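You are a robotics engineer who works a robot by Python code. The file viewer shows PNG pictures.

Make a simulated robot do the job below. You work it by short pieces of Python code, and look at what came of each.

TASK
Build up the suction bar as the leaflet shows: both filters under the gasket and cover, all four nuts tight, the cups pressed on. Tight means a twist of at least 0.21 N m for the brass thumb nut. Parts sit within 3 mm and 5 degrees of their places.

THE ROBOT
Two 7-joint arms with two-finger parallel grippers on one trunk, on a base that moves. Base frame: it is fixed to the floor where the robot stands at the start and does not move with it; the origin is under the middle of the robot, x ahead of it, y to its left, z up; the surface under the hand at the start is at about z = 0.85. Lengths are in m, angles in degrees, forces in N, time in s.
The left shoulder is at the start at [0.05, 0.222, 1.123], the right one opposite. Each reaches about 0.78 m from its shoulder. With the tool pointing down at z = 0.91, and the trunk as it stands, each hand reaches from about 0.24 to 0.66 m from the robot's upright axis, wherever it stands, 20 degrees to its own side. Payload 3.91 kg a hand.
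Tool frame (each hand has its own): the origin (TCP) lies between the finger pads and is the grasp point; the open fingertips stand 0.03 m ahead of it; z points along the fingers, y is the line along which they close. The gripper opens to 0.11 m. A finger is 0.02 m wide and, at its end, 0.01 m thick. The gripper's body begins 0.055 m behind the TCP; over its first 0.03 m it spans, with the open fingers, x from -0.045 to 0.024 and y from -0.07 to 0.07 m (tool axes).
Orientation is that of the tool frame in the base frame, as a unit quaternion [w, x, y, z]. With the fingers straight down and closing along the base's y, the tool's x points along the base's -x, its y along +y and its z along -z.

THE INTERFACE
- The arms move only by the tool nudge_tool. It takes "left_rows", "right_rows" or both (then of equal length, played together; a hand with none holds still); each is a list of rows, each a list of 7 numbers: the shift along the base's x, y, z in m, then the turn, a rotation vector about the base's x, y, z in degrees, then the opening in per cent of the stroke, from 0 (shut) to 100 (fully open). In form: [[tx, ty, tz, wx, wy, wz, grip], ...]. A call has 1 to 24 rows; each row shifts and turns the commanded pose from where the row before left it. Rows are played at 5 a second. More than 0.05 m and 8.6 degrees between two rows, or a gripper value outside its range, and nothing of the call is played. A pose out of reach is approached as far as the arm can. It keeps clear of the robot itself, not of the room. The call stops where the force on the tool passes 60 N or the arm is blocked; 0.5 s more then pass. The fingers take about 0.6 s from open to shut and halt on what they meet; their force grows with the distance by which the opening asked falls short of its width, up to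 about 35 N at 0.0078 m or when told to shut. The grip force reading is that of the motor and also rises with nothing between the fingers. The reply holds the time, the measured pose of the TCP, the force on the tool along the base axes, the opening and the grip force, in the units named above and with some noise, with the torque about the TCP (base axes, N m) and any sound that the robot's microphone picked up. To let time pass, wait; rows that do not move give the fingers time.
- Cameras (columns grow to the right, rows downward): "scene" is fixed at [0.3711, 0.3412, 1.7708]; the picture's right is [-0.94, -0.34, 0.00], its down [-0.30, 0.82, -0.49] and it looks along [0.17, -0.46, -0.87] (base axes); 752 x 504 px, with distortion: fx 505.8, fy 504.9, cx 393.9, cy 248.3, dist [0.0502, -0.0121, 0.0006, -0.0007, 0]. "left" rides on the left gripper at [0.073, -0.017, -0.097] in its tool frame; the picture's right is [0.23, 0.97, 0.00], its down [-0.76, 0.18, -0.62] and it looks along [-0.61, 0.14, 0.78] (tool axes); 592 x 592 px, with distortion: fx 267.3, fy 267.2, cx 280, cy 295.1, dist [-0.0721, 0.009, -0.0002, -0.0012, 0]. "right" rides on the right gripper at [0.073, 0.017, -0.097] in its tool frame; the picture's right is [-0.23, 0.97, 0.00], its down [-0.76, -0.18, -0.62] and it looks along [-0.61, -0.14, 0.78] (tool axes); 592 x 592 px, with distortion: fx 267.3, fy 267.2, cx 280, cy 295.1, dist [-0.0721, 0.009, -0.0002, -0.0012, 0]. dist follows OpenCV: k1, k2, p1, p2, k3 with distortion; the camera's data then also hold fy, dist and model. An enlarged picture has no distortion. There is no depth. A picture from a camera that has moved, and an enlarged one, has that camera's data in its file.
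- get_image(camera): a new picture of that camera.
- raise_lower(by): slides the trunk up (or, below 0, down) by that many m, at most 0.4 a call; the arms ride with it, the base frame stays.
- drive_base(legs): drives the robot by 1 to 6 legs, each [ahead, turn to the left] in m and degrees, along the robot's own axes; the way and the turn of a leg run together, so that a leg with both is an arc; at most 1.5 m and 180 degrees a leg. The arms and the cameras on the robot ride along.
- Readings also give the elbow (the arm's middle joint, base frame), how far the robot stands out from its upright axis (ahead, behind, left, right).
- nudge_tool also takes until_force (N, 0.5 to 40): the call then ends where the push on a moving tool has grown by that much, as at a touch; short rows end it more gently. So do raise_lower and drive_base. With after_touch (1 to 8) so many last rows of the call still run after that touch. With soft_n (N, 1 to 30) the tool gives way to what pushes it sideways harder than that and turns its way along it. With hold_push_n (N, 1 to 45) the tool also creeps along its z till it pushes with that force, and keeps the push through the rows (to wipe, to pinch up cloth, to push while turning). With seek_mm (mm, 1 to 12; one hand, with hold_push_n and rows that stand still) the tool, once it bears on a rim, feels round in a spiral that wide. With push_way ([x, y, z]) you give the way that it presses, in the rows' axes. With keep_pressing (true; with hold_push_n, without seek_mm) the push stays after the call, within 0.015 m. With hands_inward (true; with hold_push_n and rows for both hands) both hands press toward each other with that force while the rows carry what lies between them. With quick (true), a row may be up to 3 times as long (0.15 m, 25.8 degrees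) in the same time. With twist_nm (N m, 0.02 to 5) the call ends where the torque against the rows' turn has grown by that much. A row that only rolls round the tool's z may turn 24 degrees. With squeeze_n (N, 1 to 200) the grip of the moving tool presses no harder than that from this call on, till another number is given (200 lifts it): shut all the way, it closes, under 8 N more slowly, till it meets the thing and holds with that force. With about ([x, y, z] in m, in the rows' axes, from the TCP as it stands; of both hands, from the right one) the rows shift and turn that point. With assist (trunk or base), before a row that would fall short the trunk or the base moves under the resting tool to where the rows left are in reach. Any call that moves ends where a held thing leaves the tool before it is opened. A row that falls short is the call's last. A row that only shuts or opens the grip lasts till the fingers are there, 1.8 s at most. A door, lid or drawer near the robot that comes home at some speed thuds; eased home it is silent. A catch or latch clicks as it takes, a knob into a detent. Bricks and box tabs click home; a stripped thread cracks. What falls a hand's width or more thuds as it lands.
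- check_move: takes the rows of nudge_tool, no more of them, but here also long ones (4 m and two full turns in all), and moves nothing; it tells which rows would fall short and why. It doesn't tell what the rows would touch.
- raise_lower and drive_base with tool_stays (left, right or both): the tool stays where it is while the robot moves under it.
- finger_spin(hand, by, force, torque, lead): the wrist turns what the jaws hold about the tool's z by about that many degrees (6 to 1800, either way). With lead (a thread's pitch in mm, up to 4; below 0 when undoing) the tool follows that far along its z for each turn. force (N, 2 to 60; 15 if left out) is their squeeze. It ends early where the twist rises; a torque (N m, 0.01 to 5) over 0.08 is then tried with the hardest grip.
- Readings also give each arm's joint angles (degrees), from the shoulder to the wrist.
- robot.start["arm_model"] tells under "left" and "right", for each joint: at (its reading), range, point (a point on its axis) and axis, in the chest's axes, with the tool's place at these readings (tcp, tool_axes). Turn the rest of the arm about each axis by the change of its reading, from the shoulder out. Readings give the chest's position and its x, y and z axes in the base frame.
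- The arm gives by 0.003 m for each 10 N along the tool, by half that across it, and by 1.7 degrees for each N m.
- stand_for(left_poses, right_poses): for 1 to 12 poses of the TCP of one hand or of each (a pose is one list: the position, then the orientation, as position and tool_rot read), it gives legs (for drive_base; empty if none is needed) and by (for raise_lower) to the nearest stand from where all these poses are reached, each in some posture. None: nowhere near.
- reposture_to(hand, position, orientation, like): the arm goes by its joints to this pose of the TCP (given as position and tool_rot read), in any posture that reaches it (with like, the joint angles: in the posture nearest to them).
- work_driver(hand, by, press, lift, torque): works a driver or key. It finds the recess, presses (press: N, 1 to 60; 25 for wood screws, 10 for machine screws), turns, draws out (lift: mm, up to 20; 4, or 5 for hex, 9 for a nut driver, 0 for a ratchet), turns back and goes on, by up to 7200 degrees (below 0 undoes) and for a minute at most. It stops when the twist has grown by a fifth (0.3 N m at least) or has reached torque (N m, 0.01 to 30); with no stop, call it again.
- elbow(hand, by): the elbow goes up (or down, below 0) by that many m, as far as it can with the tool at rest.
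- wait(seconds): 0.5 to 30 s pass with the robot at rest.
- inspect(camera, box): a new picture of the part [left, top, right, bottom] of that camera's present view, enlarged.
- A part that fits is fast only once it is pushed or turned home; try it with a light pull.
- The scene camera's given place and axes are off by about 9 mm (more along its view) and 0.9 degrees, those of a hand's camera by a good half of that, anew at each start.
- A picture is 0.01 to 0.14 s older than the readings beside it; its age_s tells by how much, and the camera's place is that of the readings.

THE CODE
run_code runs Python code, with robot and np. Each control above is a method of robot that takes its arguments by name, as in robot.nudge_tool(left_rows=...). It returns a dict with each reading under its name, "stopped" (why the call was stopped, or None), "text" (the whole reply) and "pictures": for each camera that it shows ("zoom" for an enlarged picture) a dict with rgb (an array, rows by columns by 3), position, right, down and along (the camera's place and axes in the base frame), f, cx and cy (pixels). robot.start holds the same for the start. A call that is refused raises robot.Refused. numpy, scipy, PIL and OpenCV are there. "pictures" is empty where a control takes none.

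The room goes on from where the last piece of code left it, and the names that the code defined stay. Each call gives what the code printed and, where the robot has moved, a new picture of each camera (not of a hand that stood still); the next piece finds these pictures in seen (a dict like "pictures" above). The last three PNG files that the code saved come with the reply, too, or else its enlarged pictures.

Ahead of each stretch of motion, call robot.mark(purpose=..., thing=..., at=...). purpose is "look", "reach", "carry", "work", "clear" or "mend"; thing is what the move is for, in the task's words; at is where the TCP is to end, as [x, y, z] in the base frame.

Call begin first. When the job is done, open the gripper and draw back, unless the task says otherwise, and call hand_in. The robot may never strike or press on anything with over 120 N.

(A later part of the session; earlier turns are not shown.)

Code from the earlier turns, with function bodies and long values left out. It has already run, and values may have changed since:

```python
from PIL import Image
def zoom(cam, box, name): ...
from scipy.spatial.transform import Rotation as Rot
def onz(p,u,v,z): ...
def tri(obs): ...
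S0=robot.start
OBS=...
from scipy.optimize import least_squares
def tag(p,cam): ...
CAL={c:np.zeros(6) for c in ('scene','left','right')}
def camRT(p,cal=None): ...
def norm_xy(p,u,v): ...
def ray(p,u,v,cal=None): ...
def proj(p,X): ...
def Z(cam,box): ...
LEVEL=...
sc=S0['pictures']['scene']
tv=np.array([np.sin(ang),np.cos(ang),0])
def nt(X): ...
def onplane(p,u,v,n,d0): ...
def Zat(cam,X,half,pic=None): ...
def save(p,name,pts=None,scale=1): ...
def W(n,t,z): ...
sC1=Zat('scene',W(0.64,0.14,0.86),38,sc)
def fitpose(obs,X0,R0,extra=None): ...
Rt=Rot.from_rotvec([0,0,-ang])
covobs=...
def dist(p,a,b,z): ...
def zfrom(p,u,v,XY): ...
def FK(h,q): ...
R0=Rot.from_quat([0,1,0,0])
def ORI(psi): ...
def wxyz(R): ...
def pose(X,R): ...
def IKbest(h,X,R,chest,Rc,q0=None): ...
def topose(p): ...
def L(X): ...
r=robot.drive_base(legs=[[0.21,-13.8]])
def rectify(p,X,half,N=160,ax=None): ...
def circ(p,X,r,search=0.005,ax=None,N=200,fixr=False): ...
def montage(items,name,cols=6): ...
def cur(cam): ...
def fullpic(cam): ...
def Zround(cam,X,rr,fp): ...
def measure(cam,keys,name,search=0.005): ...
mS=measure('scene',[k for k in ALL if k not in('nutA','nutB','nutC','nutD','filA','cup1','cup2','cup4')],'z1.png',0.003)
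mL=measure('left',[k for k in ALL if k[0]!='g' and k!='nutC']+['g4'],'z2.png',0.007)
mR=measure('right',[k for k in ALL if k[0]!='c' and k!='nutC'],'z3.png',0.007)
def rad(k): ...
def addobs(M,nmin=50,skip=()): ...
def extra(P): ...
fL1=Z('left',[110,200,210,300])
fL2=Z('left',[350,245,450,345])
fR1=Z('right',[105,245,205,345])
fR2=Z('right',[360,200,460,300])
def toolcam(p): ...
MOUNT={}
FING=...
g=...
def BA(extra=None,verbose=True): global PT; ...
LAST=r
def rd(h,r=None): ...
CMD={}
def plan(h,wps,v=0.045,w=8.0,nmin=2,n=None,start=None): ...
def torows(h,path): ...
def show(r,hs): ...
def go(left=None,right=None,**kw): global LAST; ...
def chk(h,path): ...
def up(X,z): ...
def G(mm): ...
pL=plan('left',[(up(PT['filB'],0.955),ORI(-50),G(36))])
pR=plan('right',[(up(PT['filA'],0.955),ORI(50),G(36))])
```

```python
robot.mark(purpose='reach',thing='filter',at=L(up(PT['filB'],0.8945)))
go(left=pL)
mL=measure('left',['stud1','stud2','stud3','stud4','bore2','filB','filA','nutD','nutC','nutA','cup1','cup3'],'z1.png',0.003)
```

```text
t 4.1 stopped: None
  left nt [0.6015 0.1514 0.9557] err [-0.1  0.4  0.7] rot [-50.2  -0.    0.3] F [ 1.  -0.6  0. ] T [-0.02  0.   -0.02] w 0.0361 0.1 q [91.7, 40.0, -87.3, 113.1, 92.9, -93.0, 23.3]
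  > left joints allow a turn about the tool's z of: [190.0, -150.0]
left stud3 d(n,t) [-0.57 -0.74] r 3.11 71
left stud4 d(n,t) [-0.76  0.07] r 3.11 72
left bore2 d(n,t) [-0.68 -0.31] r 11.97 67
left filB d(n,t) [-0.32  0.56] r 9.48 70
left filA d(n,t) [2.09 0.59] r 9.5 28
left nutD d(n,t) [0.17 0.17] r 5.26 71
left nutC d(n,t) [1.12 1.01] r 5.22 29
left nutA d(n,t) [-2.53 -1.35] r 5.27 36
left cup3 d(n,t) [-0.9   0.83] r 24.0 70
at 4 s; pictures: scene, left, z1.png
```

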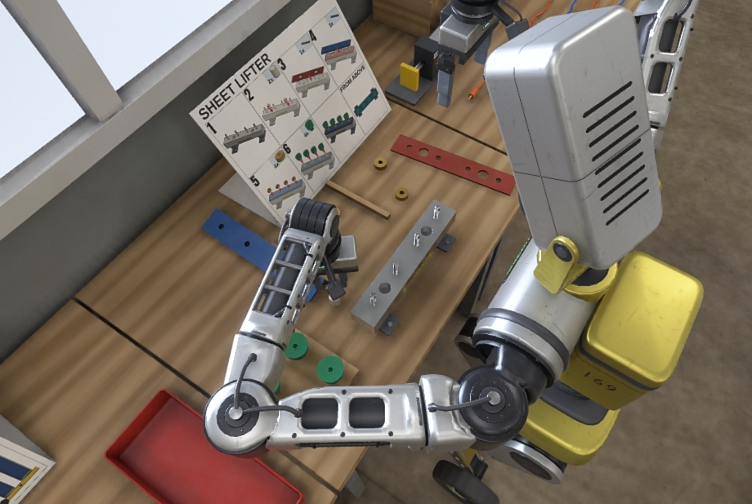

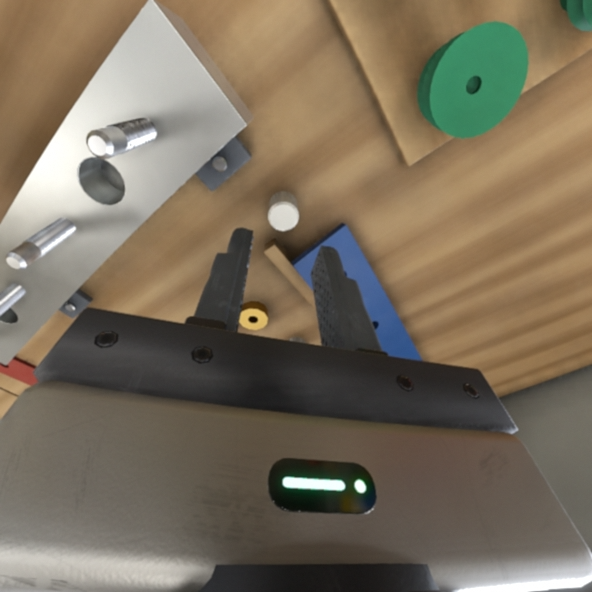

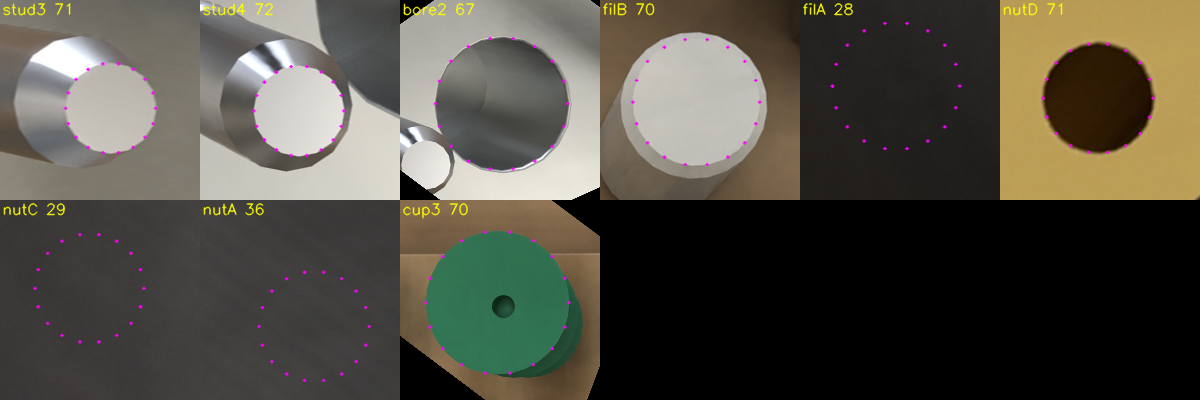

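```python
addobs(mL,60);BA(extra,False)
def toolpose_from_pic(p):
    R=np.array([p['right'],p['down'],p['along']],float).T;U,_,Vt=np.linalg.svd(R);R=U@Vt
    Rtool=Rot.from_matrix(R@MOUNT[p['cam']].T);return np.array(p['position'])-Rtool.apply(toolcam(p)['position']),Rtool
def localize(h,M,nmin=58,skip=()):
    use=[(k,m['obs']) for k,m in M.items() if m['n']>=nmin and k not in skip]
    X0,R0_=toolpose_from_pic(use[0][1][0]);X1,R1=rd(h)
    def f(x):
        R=Rot.from_rotvec(x[3:])*R0_;X=X0+x[:3];r=[]
        for k,(p,u,v) in use:
            Y=R.inv().apply(PT[k]-X);q=toolcam(p);d=np.linalg.norm(Y-q['position'])
            r.append((proj(q,Y)-[u,v])/np.hypot(0.4,0.0001*p['f']/d))
        return np.concatenate(r+[x[:3]/.0005,x[3:]/.0012])
    s=least_squares(f,np.zeros(6),x_scale=.001,loss='soft_l1',f_scale=2)
    X=X0+s.x[:3];R=Rot.from_rotvec(s.x[3:])*R0_
    print('  loc',h,[k for k,_ in use],'vs cmd',(nt(X-CMD[h]['X'])*1000).round(2),nt(np.degrees((R*CMD[h]['R'].inv()).as_rotvec())).round(2),'pic',(nt(X0-CMD[h]['X'])*1000).round(2),'res',np.abs(s.fun[:-6]).max().round(1))
    return X,R
for k in ('stud1','stud4','bore1','bore2','filA','filB','cup3','g1'): print(k,nt(PT[k]))
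X,R=localize('left',mL);CMD['left'].update(X=X,R=R)
def hold(h,n=1,g=None,start=None):
    c=start or (CMD[h]['X'],CMD[h]['R'],CMD[h]['g']);return [(c[0],c[1],c[2] if g is None else g)]*n
zf=PT['filB'][2]-0.011+0.03
p=plan('left',[(up(PT['filB'],zf),ORI(-50),G(36))],v=0.025)
go(left=p+hold('left',1,0,p[-1]),squeeze_n=12)
def inhand(h,r,zt,name=None,search=0.003,xy=(0,0),fixr=False):
    fp=toolcam(S0['pictures'][h]);X=np.array([xy[0],xy[1],zt]);p=toolcam(Zround(h,X,r*1.4+search,fp))
    m=circ(p,X,r,search,ax=(np.array([0,1.,0]),np.array([-1.,0,0])),fixr=fixr)
    o=camRT(p)[1];Xs=o+(m['X']-o)*r/m['r']
    print('  in hand',(m['X']*1000).round(2),'r',round(m['r']*1000,2),m['n'],'by size',(Xs*1000).round(2))
    if name: montage([('hand',m['vis'])],name)
    return m
mh=inhand('left',.0095,0.019,'z1.png')
```

```text
stud1 [ 0.5155 -0.0863  0.9613]
stud4 [0.5148 0.138  0.9613]
bore1 [ 0.5155 -0.049   0.9209]
bore2 [0.515  0.1005 0.921 ]
filA [0.7403 0.0664 0.8758]
filB [0.6013 0.1513 0.8758]
cup3 [0.5942 0.2754 0.8994]
g1 [ 0.4675 -0.2901  0.8546]
  loc left ['stud3', 'stud4', 'bore2', 'filB', 'nutD', 'cup3'] vs cmd [-0.42  0.5   1.98] [-0.05  0.27 -0.14] pic [-0.61  0.92  2.46] res 0.5
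t 6.9 stopped: None
  left nt [0.6006 0.151  0.8926] err [-0.7 -0.3 -2.2] rot [-50.   -0.   -0.5] F [ 0.3  0.1 -0.5] T [ 0.01  0.01 -0.01] w 0.021 9.8 q [86.2, 40.1, -93.2, 113.3, 84.6, -85.9, 23.7]
  > left joints allow a turn about the tool's z of: [190.0, -150.0]
  in hand [-0.83  0.24 19.  ] r 9.63 45 by size [ 0.15 -0.01 17.41]
at 7 s; pictures: scene, left, z1.png
```

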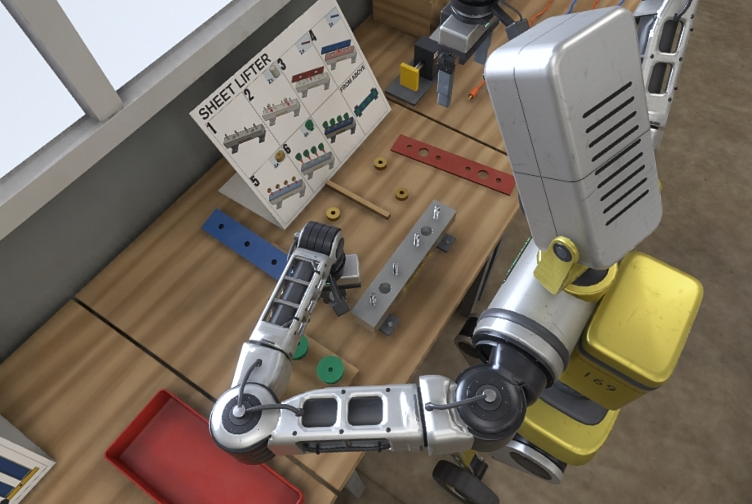

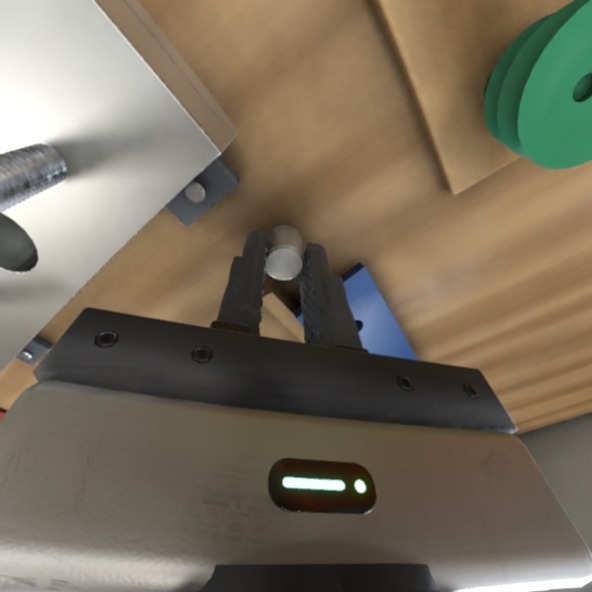

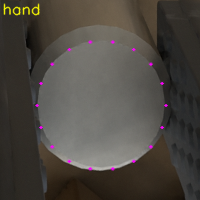

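```python
from math import comb
CMD['left']['X']=CMD['left']['X']+W(-0.0002,-0.0002,-0.0017);CMD['left']['R']=Rot.from_rotvec(-np.radians(0.27)*tv)*CMD['left']['R']
def bez(h,ctrl,R1=None,g1=None,ru=(0,1),gu=(0,1),start=None,**kw):
    c=start or CMD[h];P=[c['X']]+list(ctrl);m=len(P)-1;R1=R1 if R1 is not None else c['R'];g1=c['g'] if g1 is None else g1
    U=np.linspace(0,1,41);Xs=np.array([sum(comb(m,i)*u**i*(1-u)**(m-i)*P[i] for i in range(m+1)) for u in U])
    s=np.r_[0,np.cumsum(np.linalg.norm(np.diff(Xs,axis=0),axis=1))];s/=s[-1]
    rv=(R1*c['R'].inv()).as_rotvec();cl=lambda a,b:np.clip((a-b[0])/(b[1]-b[0]),0,1)
    return plan(h,[(Xs[i],Rot.from_rotvec(rv*cl(s[i],ru))*c['R'],c['g']+(g1-c['g'])*cl(s[i],gu)) for i in range(1,41)],start=c,**kw)
def st(p): return dict(X=p[-1][0],R=p[-1][1],g=p[-1][2])
def pp(p):
    for x,R,g in p: print('   ',nt(x).round(3),(Rt.inv()*R*R0.inv()).as_euler('zxy',degrees=True).round(0),round(g*1.1))
B2=PT['bore2']
p=bez('left',[W(.603,.14,.97),W(.595,.095,1.0),W(.53,.1005,1.0),up(B2,0.974)],ORI(-50),v=0.035);pp(p)
robot.mark(purpose='carry',thing='filter',at=L(up(B2,0.953)))
go(left=p)
mL=measure('left',['stud3','stud4','bore2','nutD','nutC','filA'],'z1.png',0.003)
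mh=inhand('left',.0095,0.0173,'z2.png')
```

```text
[0.601 0.149 0.904] [-50.   0.  -0.] 0
    [0.601 0.142 0.93 ] [-50.   0.  -0.] 0
    [0.595 0.128 0.961] [-50.   0.  -0.] 0
    [0.576 0.112 0.984] [-50.   0.  -0.] 0
    [0.544 0.102 0.99 ] [-50.   0.  -0.] 0
    [0.521 0.1   0.981] [-50.  -0.  -0.] 0
    [0.515 0.101 0.974] [-50.   0.   0.] 0
t 8.7 stopped: None
  left nt [0.5141 0.0989 0.9736] err [-0.9 -1.6 -0.4] rot [-49.9   0.3   0. ] F [0.5 0.3 0.2] T [-0.    0.01  0.02] w 0.0213 10.5 q [95.3, 32.2, -86.0, 127.0, 97.8, -92.9, 45.4]
  > left joints allow a turn about the tool's z of: [210.0, -130.0]
left stud3 d(n,t) [-2.5  -1.02] r 3.09 28
left stud4 d(n,t) [0.71 0.4 ] r 3.07 72
left bore2 d(n,t) [0.72 0.45] r 11.85 48
left nutD d(n,t) [ 2.75 -0.71] r 5.17 33
left nutC d(n,t) [ 1.73 -2.44] r 5.25 34
left filA d(n,t) [-1.69  1.47] r 9.52 30
  in hand [ 0.2  -0.02 17.3 ] r 9.52 45 by size [ 0.34 -0.05 17.08]
at 9 s; pictures: scene, left, z1.png, z2.png
```

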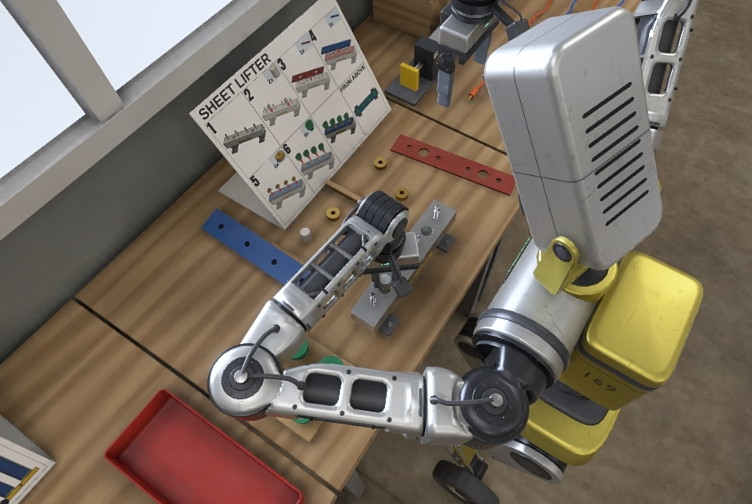

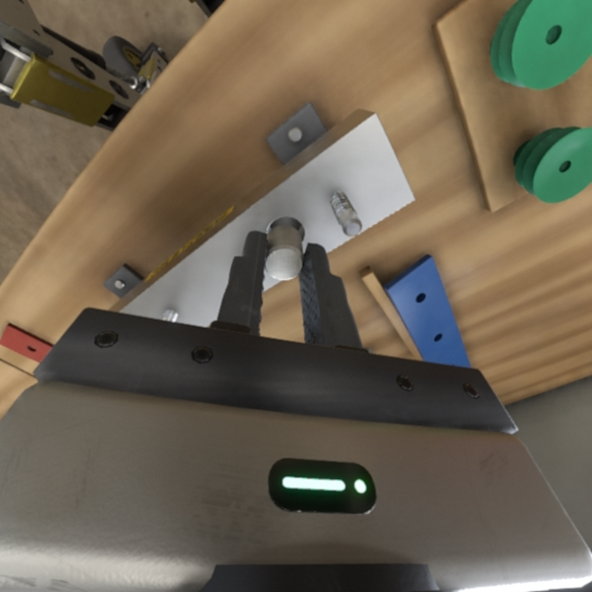

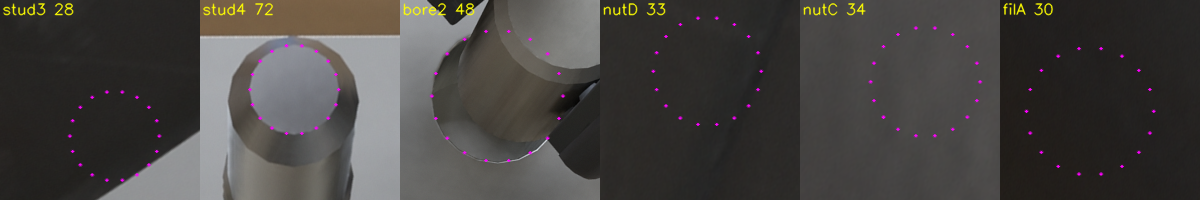

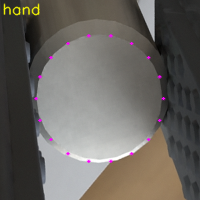

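```python
mL.update(measure('left',['cup1','cup3','g1'],'z1.png',0.003))
X,R=localize('left',mL,50)
off=np.array([0.0003,0,0.043])
print('filter bottom vs bore',nt(X+R.apply(off)-B2)*1000)
p=Z('left',[225,180,345,300]);save(p,'z2.png')
Xc,Rc,e=fitpose(covobs,W(.79,.15,.86),Rt)
for i,a in enumerate((-.1125,-.0375,.0375,.1125)): PT['cov%d'%(i+1)]=Xc+Rc.apply([a,0,0])
lCov=Z('left',[350,240,480,370]);save(lCov,'z3.png',[PT['cov1'],PT['cov2']])
rCov=Z('right',[440,145,540,245]);rCov2=Z('right',[430,200,520,290])
Image.fromarray(np.hstack([rCov['rgb'],rCov2['rgb']])).save('z1.png')
```

```text
left cup1 d(n,t) [0.61 0.03] r 23.84 38
left cup3 d(n,t) [ 0.22 -0.15] r 23.77 58
left g1 d(n,t) [ 0.76 -0.12] r 5.91 71
  loc left ['stud4', 'cup3', 'g1'] vs cmd [-0.93 -1.19  0.49] [0.2  0.13 0.06] pic [-0.1  -0.82  0.2 ] res 0.7
filter bottom vs bore [-1.2171 -0.8133 10.452 ]
at 9 s; pictures: z2.png, z3.png, z1.png
```

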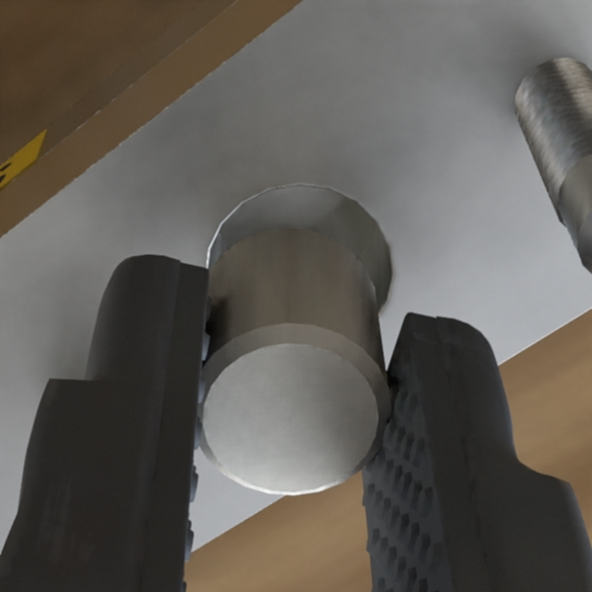

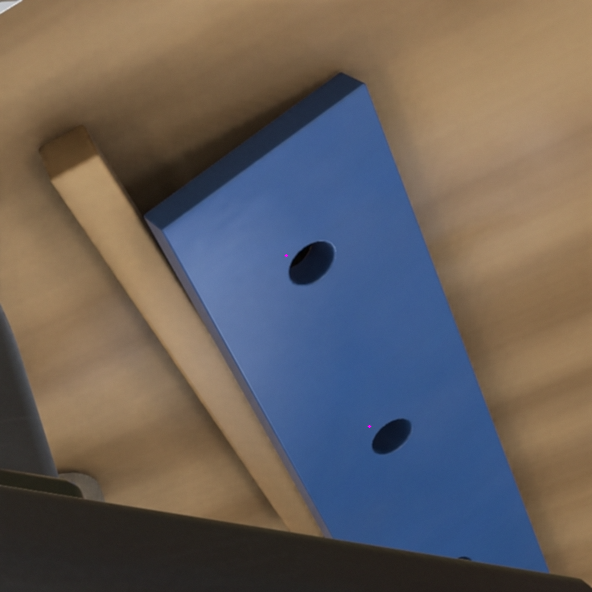

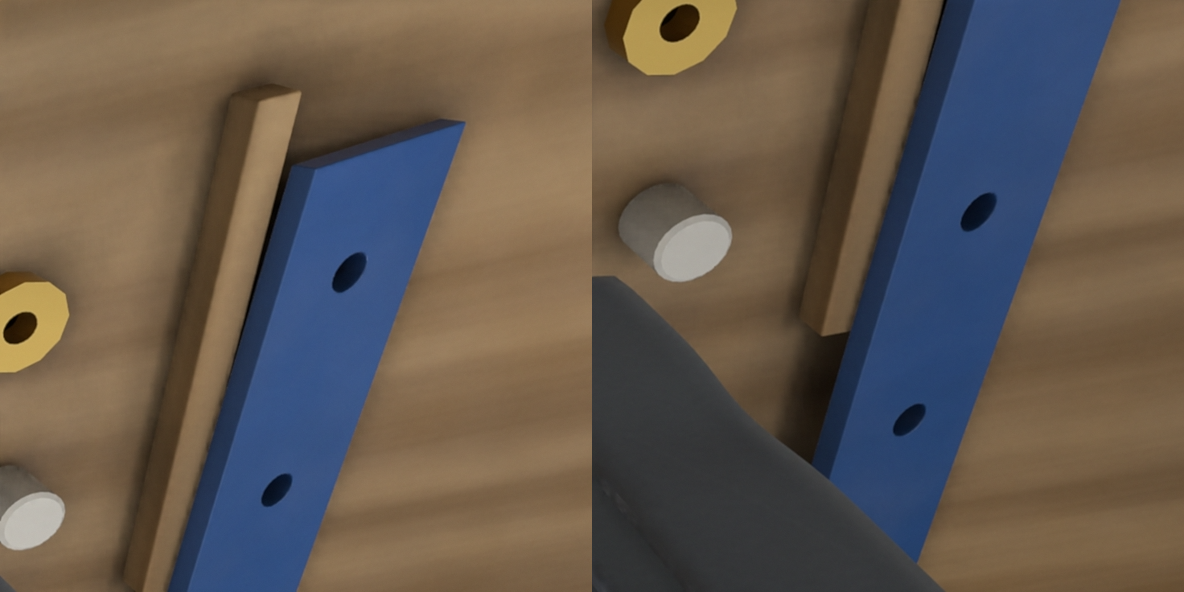

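```python
CMD['left']['X']=CMD['left']['X']+W(-0.001,-0.0008,0.0002)
p=plan('left',[(up(B2,0.968),ORI(-50),0),(up(B2,0.9533),ORI(-50),0)],v=0.005)
r=go(left=p,until_force=5)
if not r['stopped']:
    robot.mark(purpose='clear',thing='filter',at=L(CMD['left']['X']))
    go(left=hold('left',1,G(34)))
covobs+= [(lCov,[-.1125,0,0],312,263),(lCov,[-.0375,0,0],391.5,436.5),(rCov,[-.1125,0,0],349.5,272.5),(rCov,[-.0375,0,0],277,490),(rCov2,[-.0375,0,0],387,212),(rCov2,[.0375,0,0],317.5,419.5),(lCov,[-.15,.027,0],365,82),(lCov,[-.15,-.027,0],162,231),(rCov,[-.15,.027,0],465,122),(rCov,[-.15,-.027,0],314,170)]
Xc,Rc,e=fitpose(covobs,W(.79,.15,.86),Rt);print(nt(Xc),(Rt.inv()*Rc).as_euler('xyz',degrees=True),e.round(1))
print(nt(tri([(lCov,365,82),(rCov,465,122),(sC1,290,360)])[0]),nt(tri([(lCov,162,231),(rCov,314,170),(sC1,391,213)])[0]),nt(tri([(lCov,342,72),(rCov,442,119)])[0]),nt(tri([(lCov,145,216),(rCov,291,166)])[0]))
p=Z('left',[225,190,345,310]);save(p,'z1.png');pf=p
p=Zround('right',B2,0.03,fullpic('right'));save(p,'z2.png')
```

```text
t 10.3 stopped: stopped in row 5 (left hand): the force on the tool changed by as much as was asked; the commanded pose now lies on the row's line, as far along as the tool got
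  left nt [0.5161 0.1009 0.9632] err [1.1 0.3 9.9] rot [-50.    0.1   0.1] F [ 0.3  0.2 -0.8] T [-0.02  0.01  0.02] w 0.0213 9.7 q [94.0, 32.5, -87.0, 127.0, 96.0, -92.2, 44.9]
  > left joints allow a turn about the tool's z of: [210.0, -130.0]
  > stopped in row 5 (left hand): the force on the tool changed by as much as was asked; the commanded pose now lies on the row's line, as far along as the tool got
[0.7915 0.1526 0.8635] [-16.7552   0.2131  -2.0063] [-1.  -0.5 -1.  -0.3 -0.9  0.2 -0.7  0.1 -0.6  0.4 -1.1 -0.6 -1.3  0.7 -2.2  2.7 -0.8 -0.2 -3.2  0.4 -2.7  0.   0.8  0.7 -0.2  0.8 -0.6  0.6 -1.2  0.6 -2.1
 -0.2 -3.1 -0.6  3.2 -0.5  3.7 -0.4]
[0.6424 0.1832 0.8565] [0.641  0.1319 0.8713] [0.6428 0.1818 0.849 ] [0.6415 0.1303 0.8636]
at 10 s; pictures: scene, left, z1.png, z2.png
```

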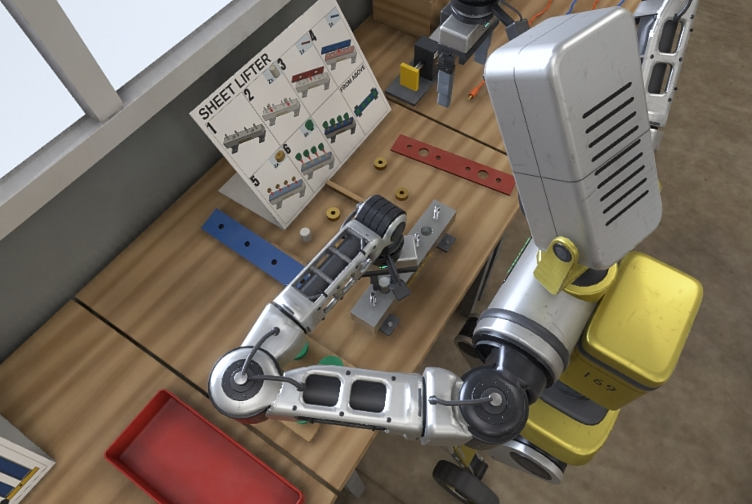

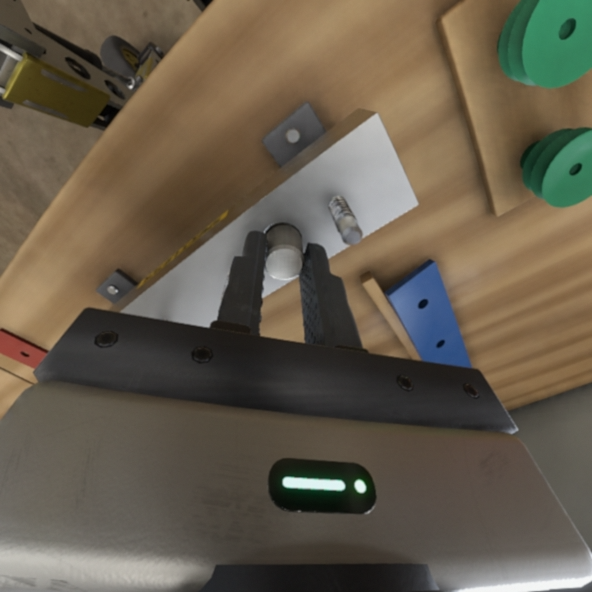

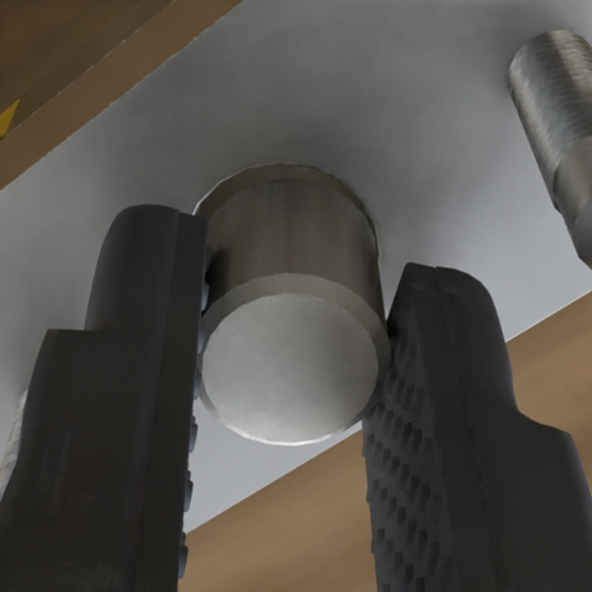

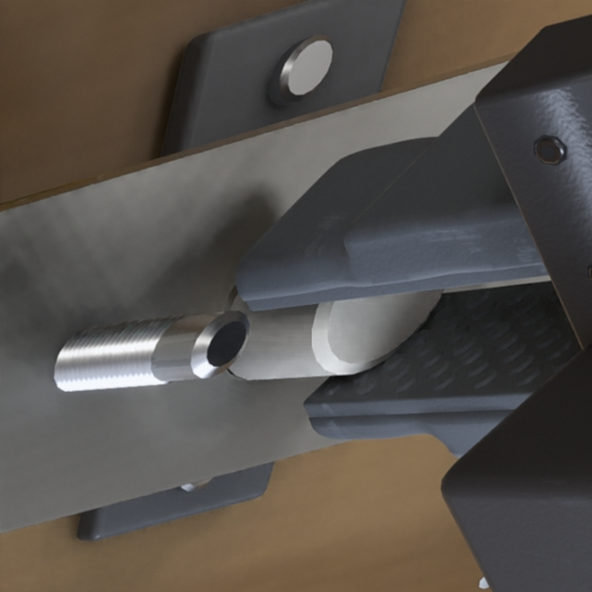

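```python
mL=measure('left',['stud4','bore2','cup3','g1'],'z1.png',0.002)
X,R=localize('left',mL,50)
mh=inhand('left',.0095,0.0171,'z2.png')
print('TCP',nt(X),'filter bottom vs bore',nt(X+R.apply(off)-B2)*1000)
def ring(X,r,R=None,n=24):
    th=np.linspace(0,2*np.pi,n,endpoint=False);P=np.c_[np.cos(th),np.sin(th),0*th]*r
    return X+(R.apply(P) if R is not None else P)
p=Z('left',[245,205,325,285]);q=toolcam(p)
save(q,'z1.png',np.vstack([ring(np.array([0.0003,0,0.0415]),0.011),ring(np.array([0.0003,0,0.0186]),0.011)]),2)
p=Zround('scene',B2,0.03,sc);save(p,'z2.png',ring(B2,.012))
```

```text
left stud4 d(n,t) [-0.35  0.46] r 3.04 70
left bore2 d(n,t) [-0.15  0.63] r 11.91 40
left cup3 d(n,t) [-0.42 -0.36] r 23.76 49
left g1 d(n,t) [-0.65  1.92] r 5.88 69
  loc left ['stud4', 'g1'] vs cmd [ 0.15 -0.07  0.74] [ 0.13  0.2  -0.  ] pic [-0.09  0.36  0.44] res 0.2
  in hand [ 0.57 -0.15 17.1 ] r 9.33 66 by size [-0.71  0.18 19.18]
TCP [0.5163 0.1008 0.9639] filter bottom vs bore [ 0.9336  0.5715 -0.1041]
at 10 s; pictures: z1.png, z2.png
```

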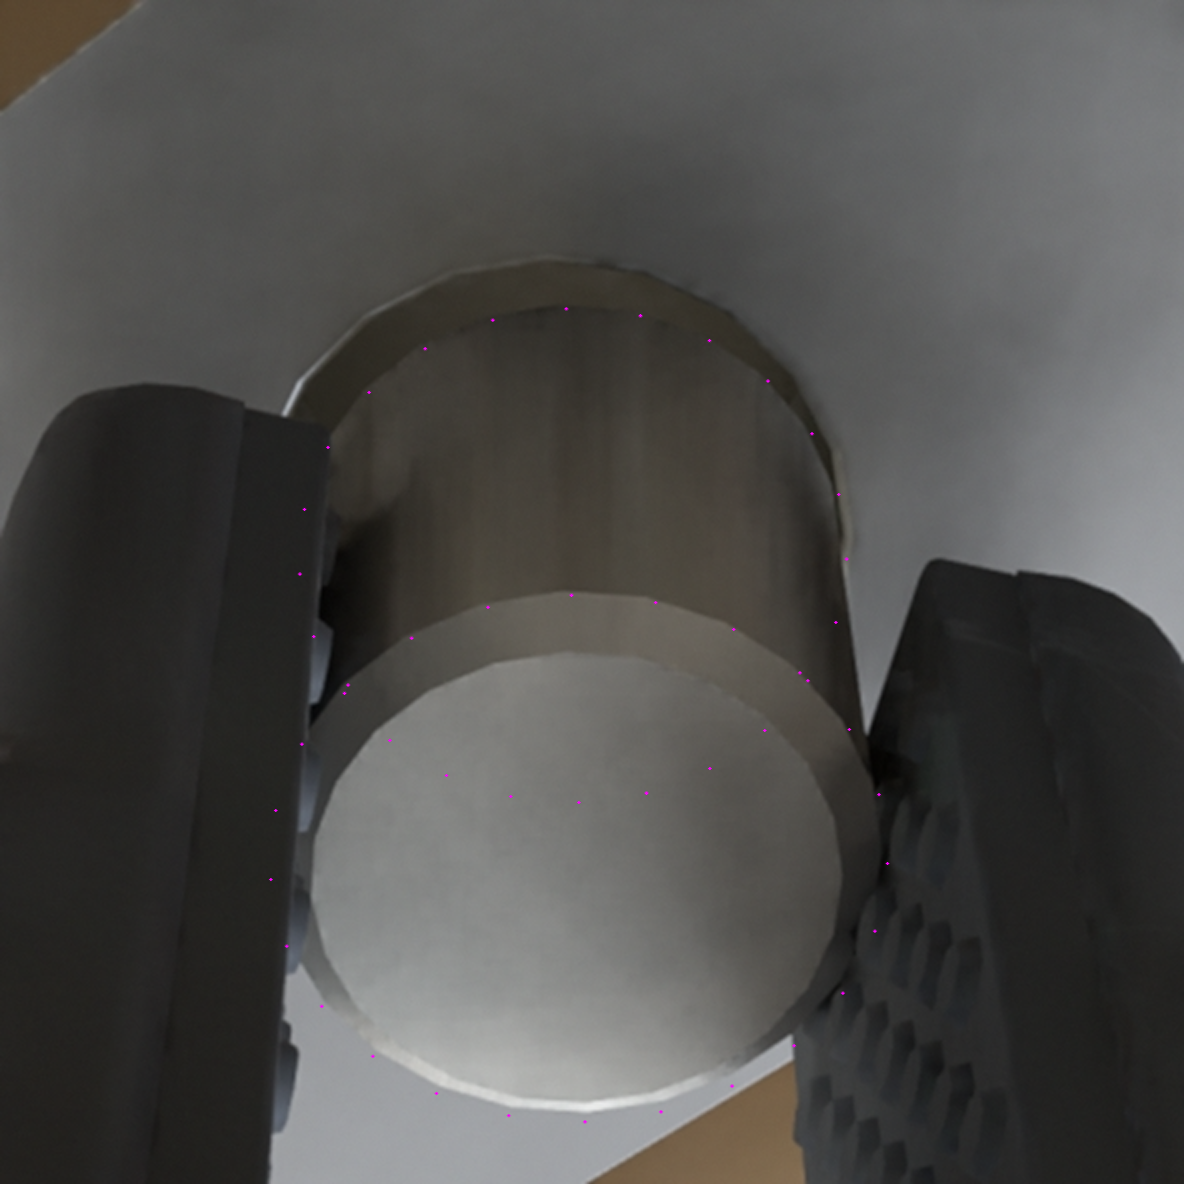

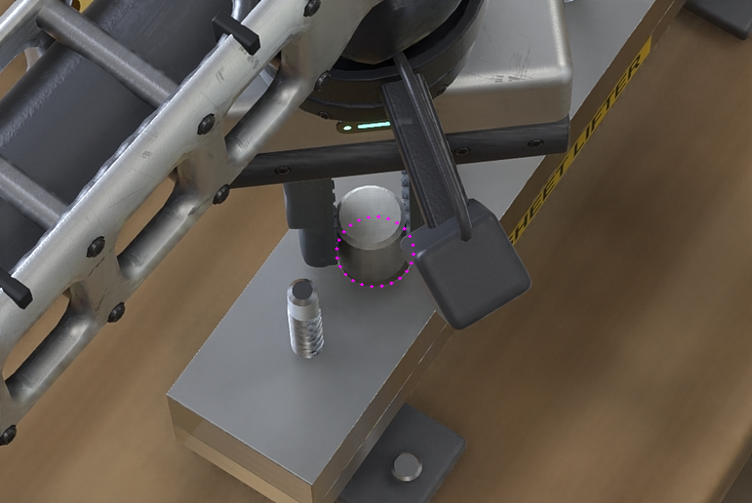

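```python
CMD['left']['X']=up(B2,0.9637)+W(0.0010,0.0006,0)
robot.mark(purpose='carry',thing='filter',at=L(up(B2,0.9533)))
p=[(up(B2,0.9637),ORI(-50),0)]
p+=plan('left',[(up(B2,0.9533),ORI(-50),0)],v=0.004,start=st(p))
r=go(left=p,until_force=6)
if not r['stopped']:
    robot.mark(purpose='clear',thing='filter',at=L(CMD['left']['X']))
    go(left=hold('left',1,G(34)))
mL=measure('left',['stud4','bore2','cup3','g1'],'z1.png',0.002)
X,R=localize('left',mL,50)
p=Z('left',[225,190,345,310]);save(p,'z1.png');pf=p
p=Zround('scene',B2,0.03,sc);save(p,'z2.png');ps=p
```

```text
t 11.9 stopped: None
  left nt [0.514  0.1011 0.9534] err [-1.   0.5  0.1] rot [-50.    0.1   0.1] F [ 0.5 -0.1 -0.3] T [-0.04 -0.02  0.  ] w 0.0213 10.5 q [92.8, 32.6, -88.1, 127.7, 94.0, -91.4, 45.4]
  > left joints allow a turn about the tool's z of: [210.0, -130.0]
t 12.5 stopped: None
  left nt [0.5139 0.101  0.9533] err [-1.1  0.5  0. ] rot [-50.    0.1   0.1] F [ 0.3 -0.   0.5] T [ 0.02 -0.01  0.01] w 0.0342 0.0 q [92.8, 32.6, -88.1, 127.7, 94.0, -91.4, 45.4]
  > left_mean force: [0.21, -0.25, 0.2]
  > right_mean force: [-0.04, 0.22, 0.14]
  > left joints allow a turn about the tool's z of: [210.0, -130.0]
left stud4 d(n,t) [0.21 0.6 ] r 3.05 69
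left bore2 d(n,t) [0.7  0.77] r 12.0 55
left g1 d(n,t) [1.18 1.63] r 5.88 67
  loc left ['stud4', 'bore2', 'g1'] vs cmd [-1.19  0.41  0.08] [0.17 0.11 0.03] pic [-0.41  0.97 -0.49] res 1.1
at 13 s; pictures: scene, left, z1.png, z2.png
```

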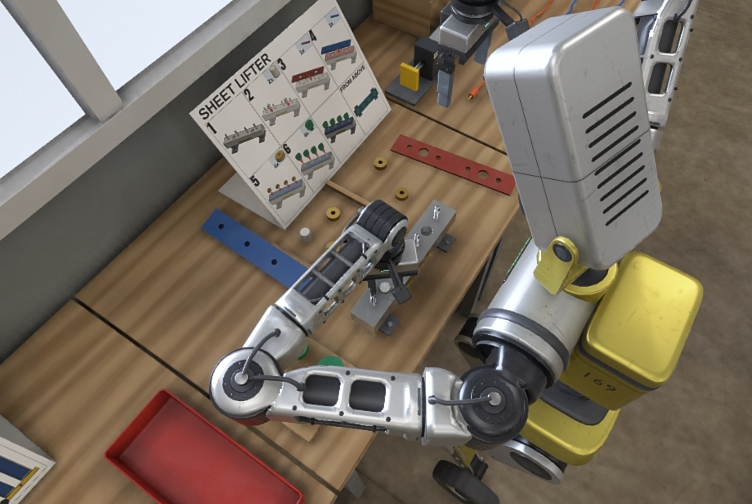

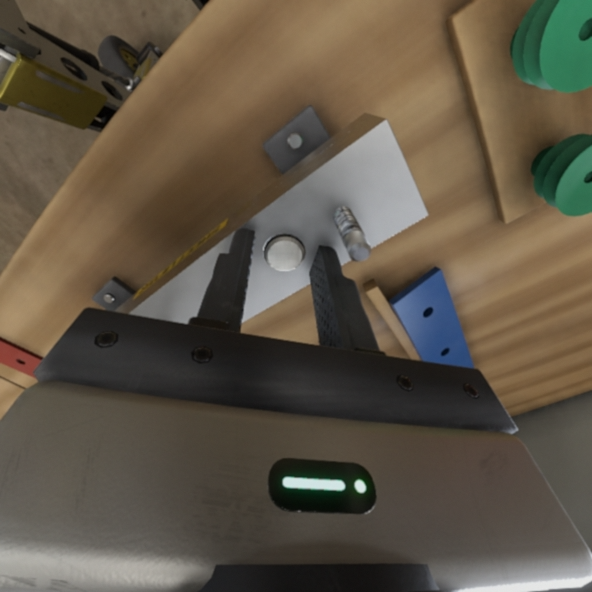

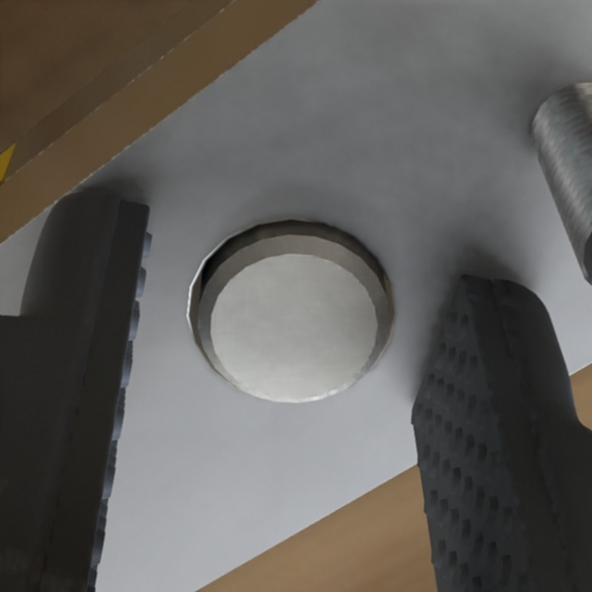

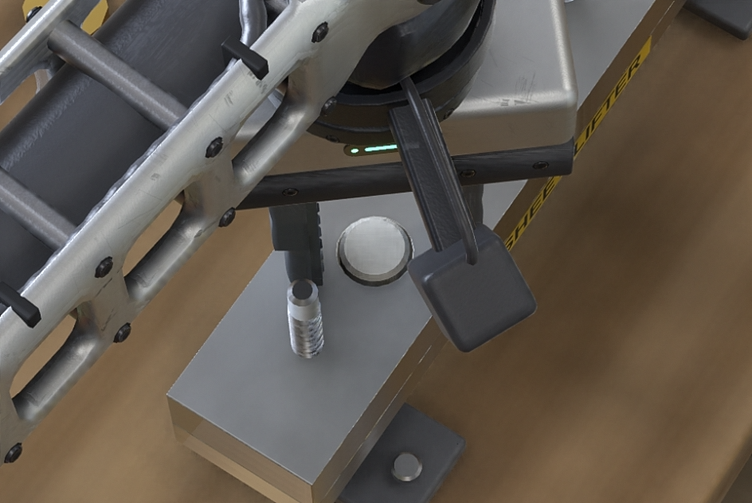

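```python
print('filter top',nt(tri([(pf,294,328),(ps,374,245)])[0]))
CMD['left']['X']=CMD['left']['X']+W(-0.0005,0.0003,0)
FA=PT['filA']
robot.mark(purpose='reach',thing='filter',at=L(up(FA,0.894)))
p=bez('left',[up(B2,1.03),W(.55,.095,1.05),up(FA,1.03),up(FA,0.94)],ORI(-25),G(36),ru=(0.2,0.95),v=0.04);pp(p)
go(left=p)
mL=measure('left',['nutD','nutC','filA'],'z1.png',0.003)
X,R=localize('left',mL,50)
```

```text
filter top [0.5144 0.1019 0.9274]
    [0.515 0.101 0.966] [-50.   0.   0.] 34
    [0.522 0.1   0.994] [-50.   0.   0.] 34
    [0.55  0.095 1.02 ] [-48.   0.   0.] 35
    [0.588 0.089 1.027] [-44.   0.   0.] 35
    [0.626 0.084 1.025] [-40.   0.   0.] 35
    [0.663 0.078 1.016] [-36.   0.   0.] 35
    [0.698 0.073 1.   ] [-32.   0.   0.] 36
    [0.727 0.068 0.976] [-27.   0.   0.] 36
    [0.739 0.067 0.95 ] [-25.   0.   0.] 36
    [0.74  0.066 0.94 ] [-25.   0.   0.] 36
t 15.0 stopped: None
  left nt [0.7416 0.0657 0.9403] err [ 1.3 -0.8  0.3] rot [-25.1   0.1  -0. ] F [ 0.2  0.  -1.5] T [-0.    0.02 -0.02] w 0.0371 0.1 q [91.8, 11.9, -91.1, 65.8, 91.8, -90.1, 29.0]
  > left joints allow a turn about the tool's z of: [200.0, -140.0]
left nutD d(n,t) [1.28 0.51] r 5.29 72
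left nutC d(n,t) [1.25 0.3 ] r 5.27 72
left filA d(n,t) [ 1.69 -0.51] r 9.49 27
  loc left ['nutD', 'nutC'] vs cmd [-0.79 -0.89  1.6 ] [ 0.09  0.07 -0.05] pic [ 0.43 -0.46  1.82] res 0.6
at 15 s; pictures: scene, left, z1.png
```

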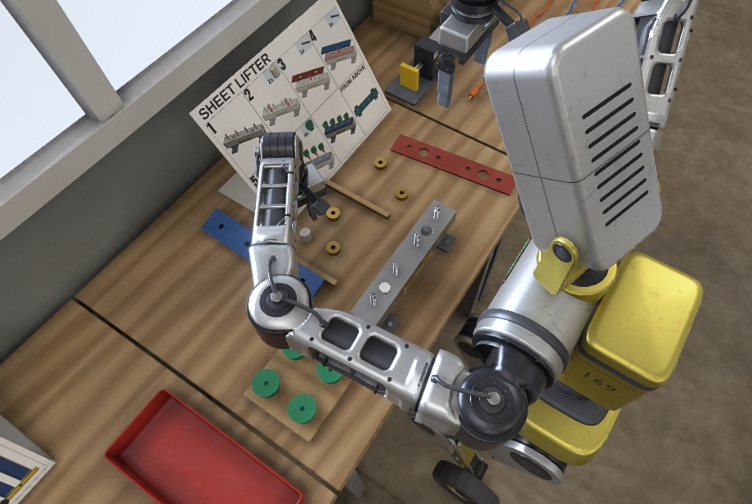

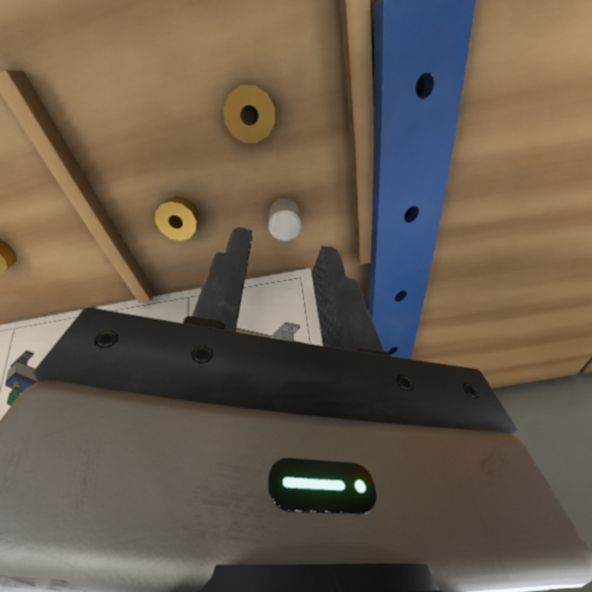

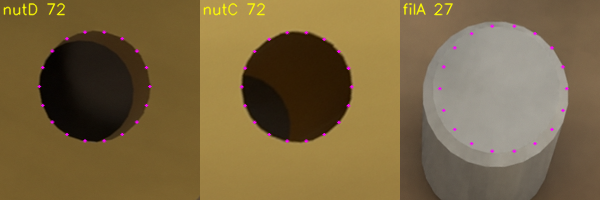

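```python
addobs(mL,60)
lCov2=Z('left',[330,180,470,320]);save(lCov2,'z1.png');lCov3=Z('left',[380,40,470,130])
pr=Zround('right',B2,0.02,fullpic('right'));save(pr,'z2.png',np.vstack([ring(B2,.012),ring(B2+[0,0,0.0033],.0095)]))
zf=FA[2]-0.012+0.03
p=plan('left',[(up(FA,zf),ORI(-25),G(36))],v=0.025)
go(left=p+hold('left',1,0,p[-1]),squeeze_n=12)
mL=measure('left',['nutD','nutC'],'z3.png',0.003)
X,R=localize('left',mL,50)
mh=inhand('left',.0094,0.018,'z3.png',0.002)
```

```text
t 17.4 stopped: None
  left nt [0.7401 0.065  0.894 ] err [-0.2 -1.5  0.2] rot [-25.1  -0.   -0.1] F [ 0.2 -0.  -1. ] T [ 0.01  0.02 -0.03] w 0.021 9.8 q [87.1, 11.9, -92.5, 65.9, 88.5, -86.0, 29.2]
  > left joints allow a turn about the tool's z of: [200.0, -140.0]
left nutD d(n,t) [2.59 0.15] r 5.32 72
left nutC d(n,t) [ 2.76 -0.45] r 5.3 72
  loc left ['nutD', 'nutC'] vs cmd [-2.12 -0.68  2.31] [ 0.16 -0.2  -0.07] pic [ 0.37 -0.53  3.07] res 0.8
  in hand [-0.68 -0.27 18.  ] r 9.46 37 by size [-0.22 -0.39 17.27]
at 17 s; pictures: scene, left, z1.png, z2.png, z3.png
```

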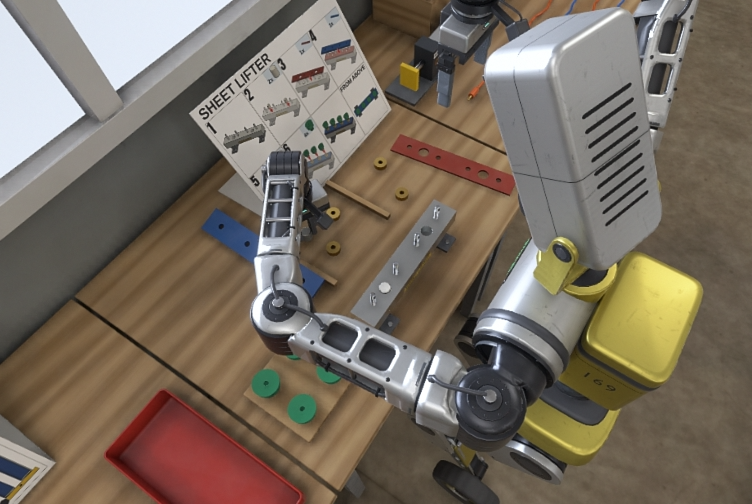

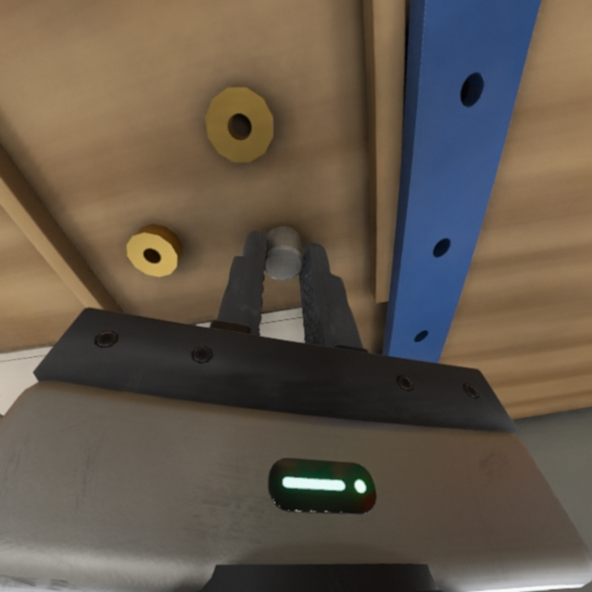

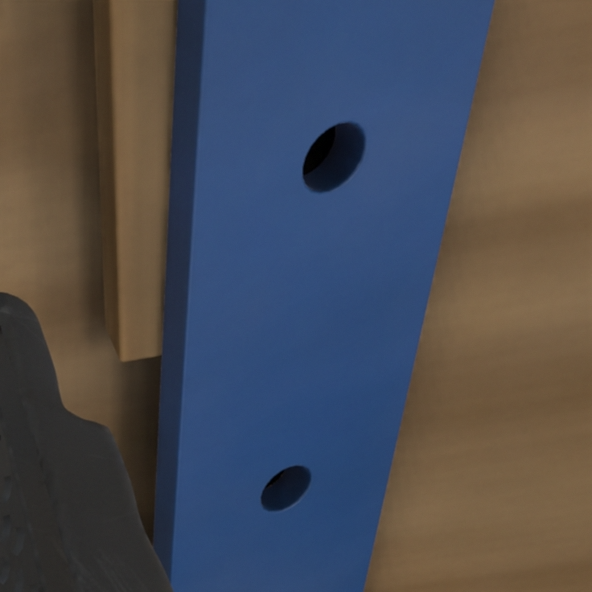

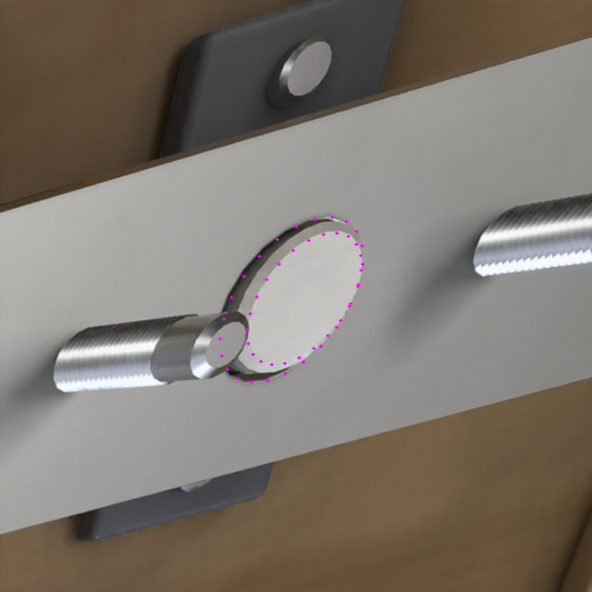

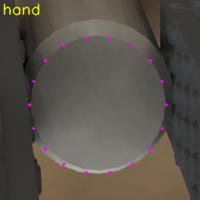

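```python
print(LAST['text'])
print(LAST['pictures'].keys())
for nm,p in [('seen',seen['left']),('zoom',cur('left')),('get',robot.get_image(camera='left')['pictures']['left']),('zoom',cur('left')),('old zoom',mL['nutD']['obs'][0])]+[('r',v) for k,v in LAST['pictures'].items() if k=='left']:
    X,R=toolpose_from_pic(tag(p,'left'));print(nm,nt(X),(Rt.inv()*R*R0.inv()).as_euler('zxy',degrees=True),p['age_s'])
x,r_,_=FK('left',LAST['left_joint angles']);A=np.array(LAST['chest axes']).T;print('fk',nt(A@x+LAST['chest position']))
mL2=measure('left',['nutD','nutC'],'z1.png',0.004)
mR=measure('right',['stud1','stud2','stud4','bore1','nutA','nutB','g1','g4'],'z2.png',0.004)
print(cur('right')['position'],rCov['position'])
```

```text
t: 17.4
left_position: [0.7343, -0.1129, 0.894]
left_tool_rot: [0.001, 0.333, 0.943, 0.0]
left_contact_force: [0.2, -0.1, -1.0]
left_ft_torque: [0.02, 0.02, -0.03]
left_grip_width: 0.021
left_gripper_force: 9.8
left_joint angles: [87.1, 11.9, -92.5, 65.9, 88.5, -86.0, 29.2]
left_elbow: [0.6054, 0.1446, 1.1071]
right_position: [0.4869, -0.3199, 1.2043]
right_tool_rot: [0.001, 0.122, 0.993, -0.001]
right_contact_force: [0.4, 1.0, 0.1]
right_ft_torque: [-0.05, -0.02, 0.0]
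right_grip_width: 0.1101
right_gripper_force: 0.0
right_joint angles: [-16.8, 138.8, 49.3, 102.2, 140.5, -97.6, 44.7]
right_elbow: [0.2353, -0.4499, 1.3419]
left joints allow a turn about the tool's z of: [200.0, -140.0]
trunk travel left (down, up): [-0.364, 0.119]
robot x, y, heading: [0.2069, -0.0265, -14.0]
stands out: [0.577, 0.293, 0.328, 0.481]
chest position: [0.2093, -0.0272, 1.1225]
chest axes: [[0.9704, -0.2415, 0.0], [0.2415, 0.9704, 0.0], [0.0, 0.0, 1.0]]
dict_keys([])
seen [0.7407 0.0659 0.8968] [-25.1304   0.1436  -0.2076] 0.021
zoom [0.7407 0.0659 0.8968] [-25.1304   0.1436  -0.2076] 0.021
get [0.7407 0.0659 0.8968] [-25.1304   0.1436  -0.2076] 0.021
zoom [0.7407 0.0659 0.8968] [-25.1304   0.1436  -0.2076] 0.021
old zoom [0.7407 0.0659 0.8968] [-25.1304   0.1436  -0.2076] 0.021
fk [0.74   0.0648 0.8962]
left nutD d(n,t) [2.59 0.15] r 5.32 72
left nutC d(n,t) [ 2.76 -0.45] r 5.3 72
right stud1 d(n,t) [-0.22 -0.96] r 3.08 70
right stud2 d(n,t) [-0.16 -1.09] r 3.09 71
right stud4 d(n,t) [-0.07 -1.32] r 3.09 62
right bore1 d(n,t) [-0.19 -1.  ] r 11.94 59
right nutA d(n,t) [-0.38 -1.01] r 5.23 72
right nutB d(n,t) [-0.52 -0.99] r 5.2 72
right g1 d(n,t) [-0.19 -0.77] r 5.96 72
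right g4 d(n,t) [-0.44 -0.94] r 5.96 72
[ 0.4194 -0.2844  1.3008] [ 0.4194 -0.2844  1.3009]
at 17 s; pictures: z1.png, z2.png
```

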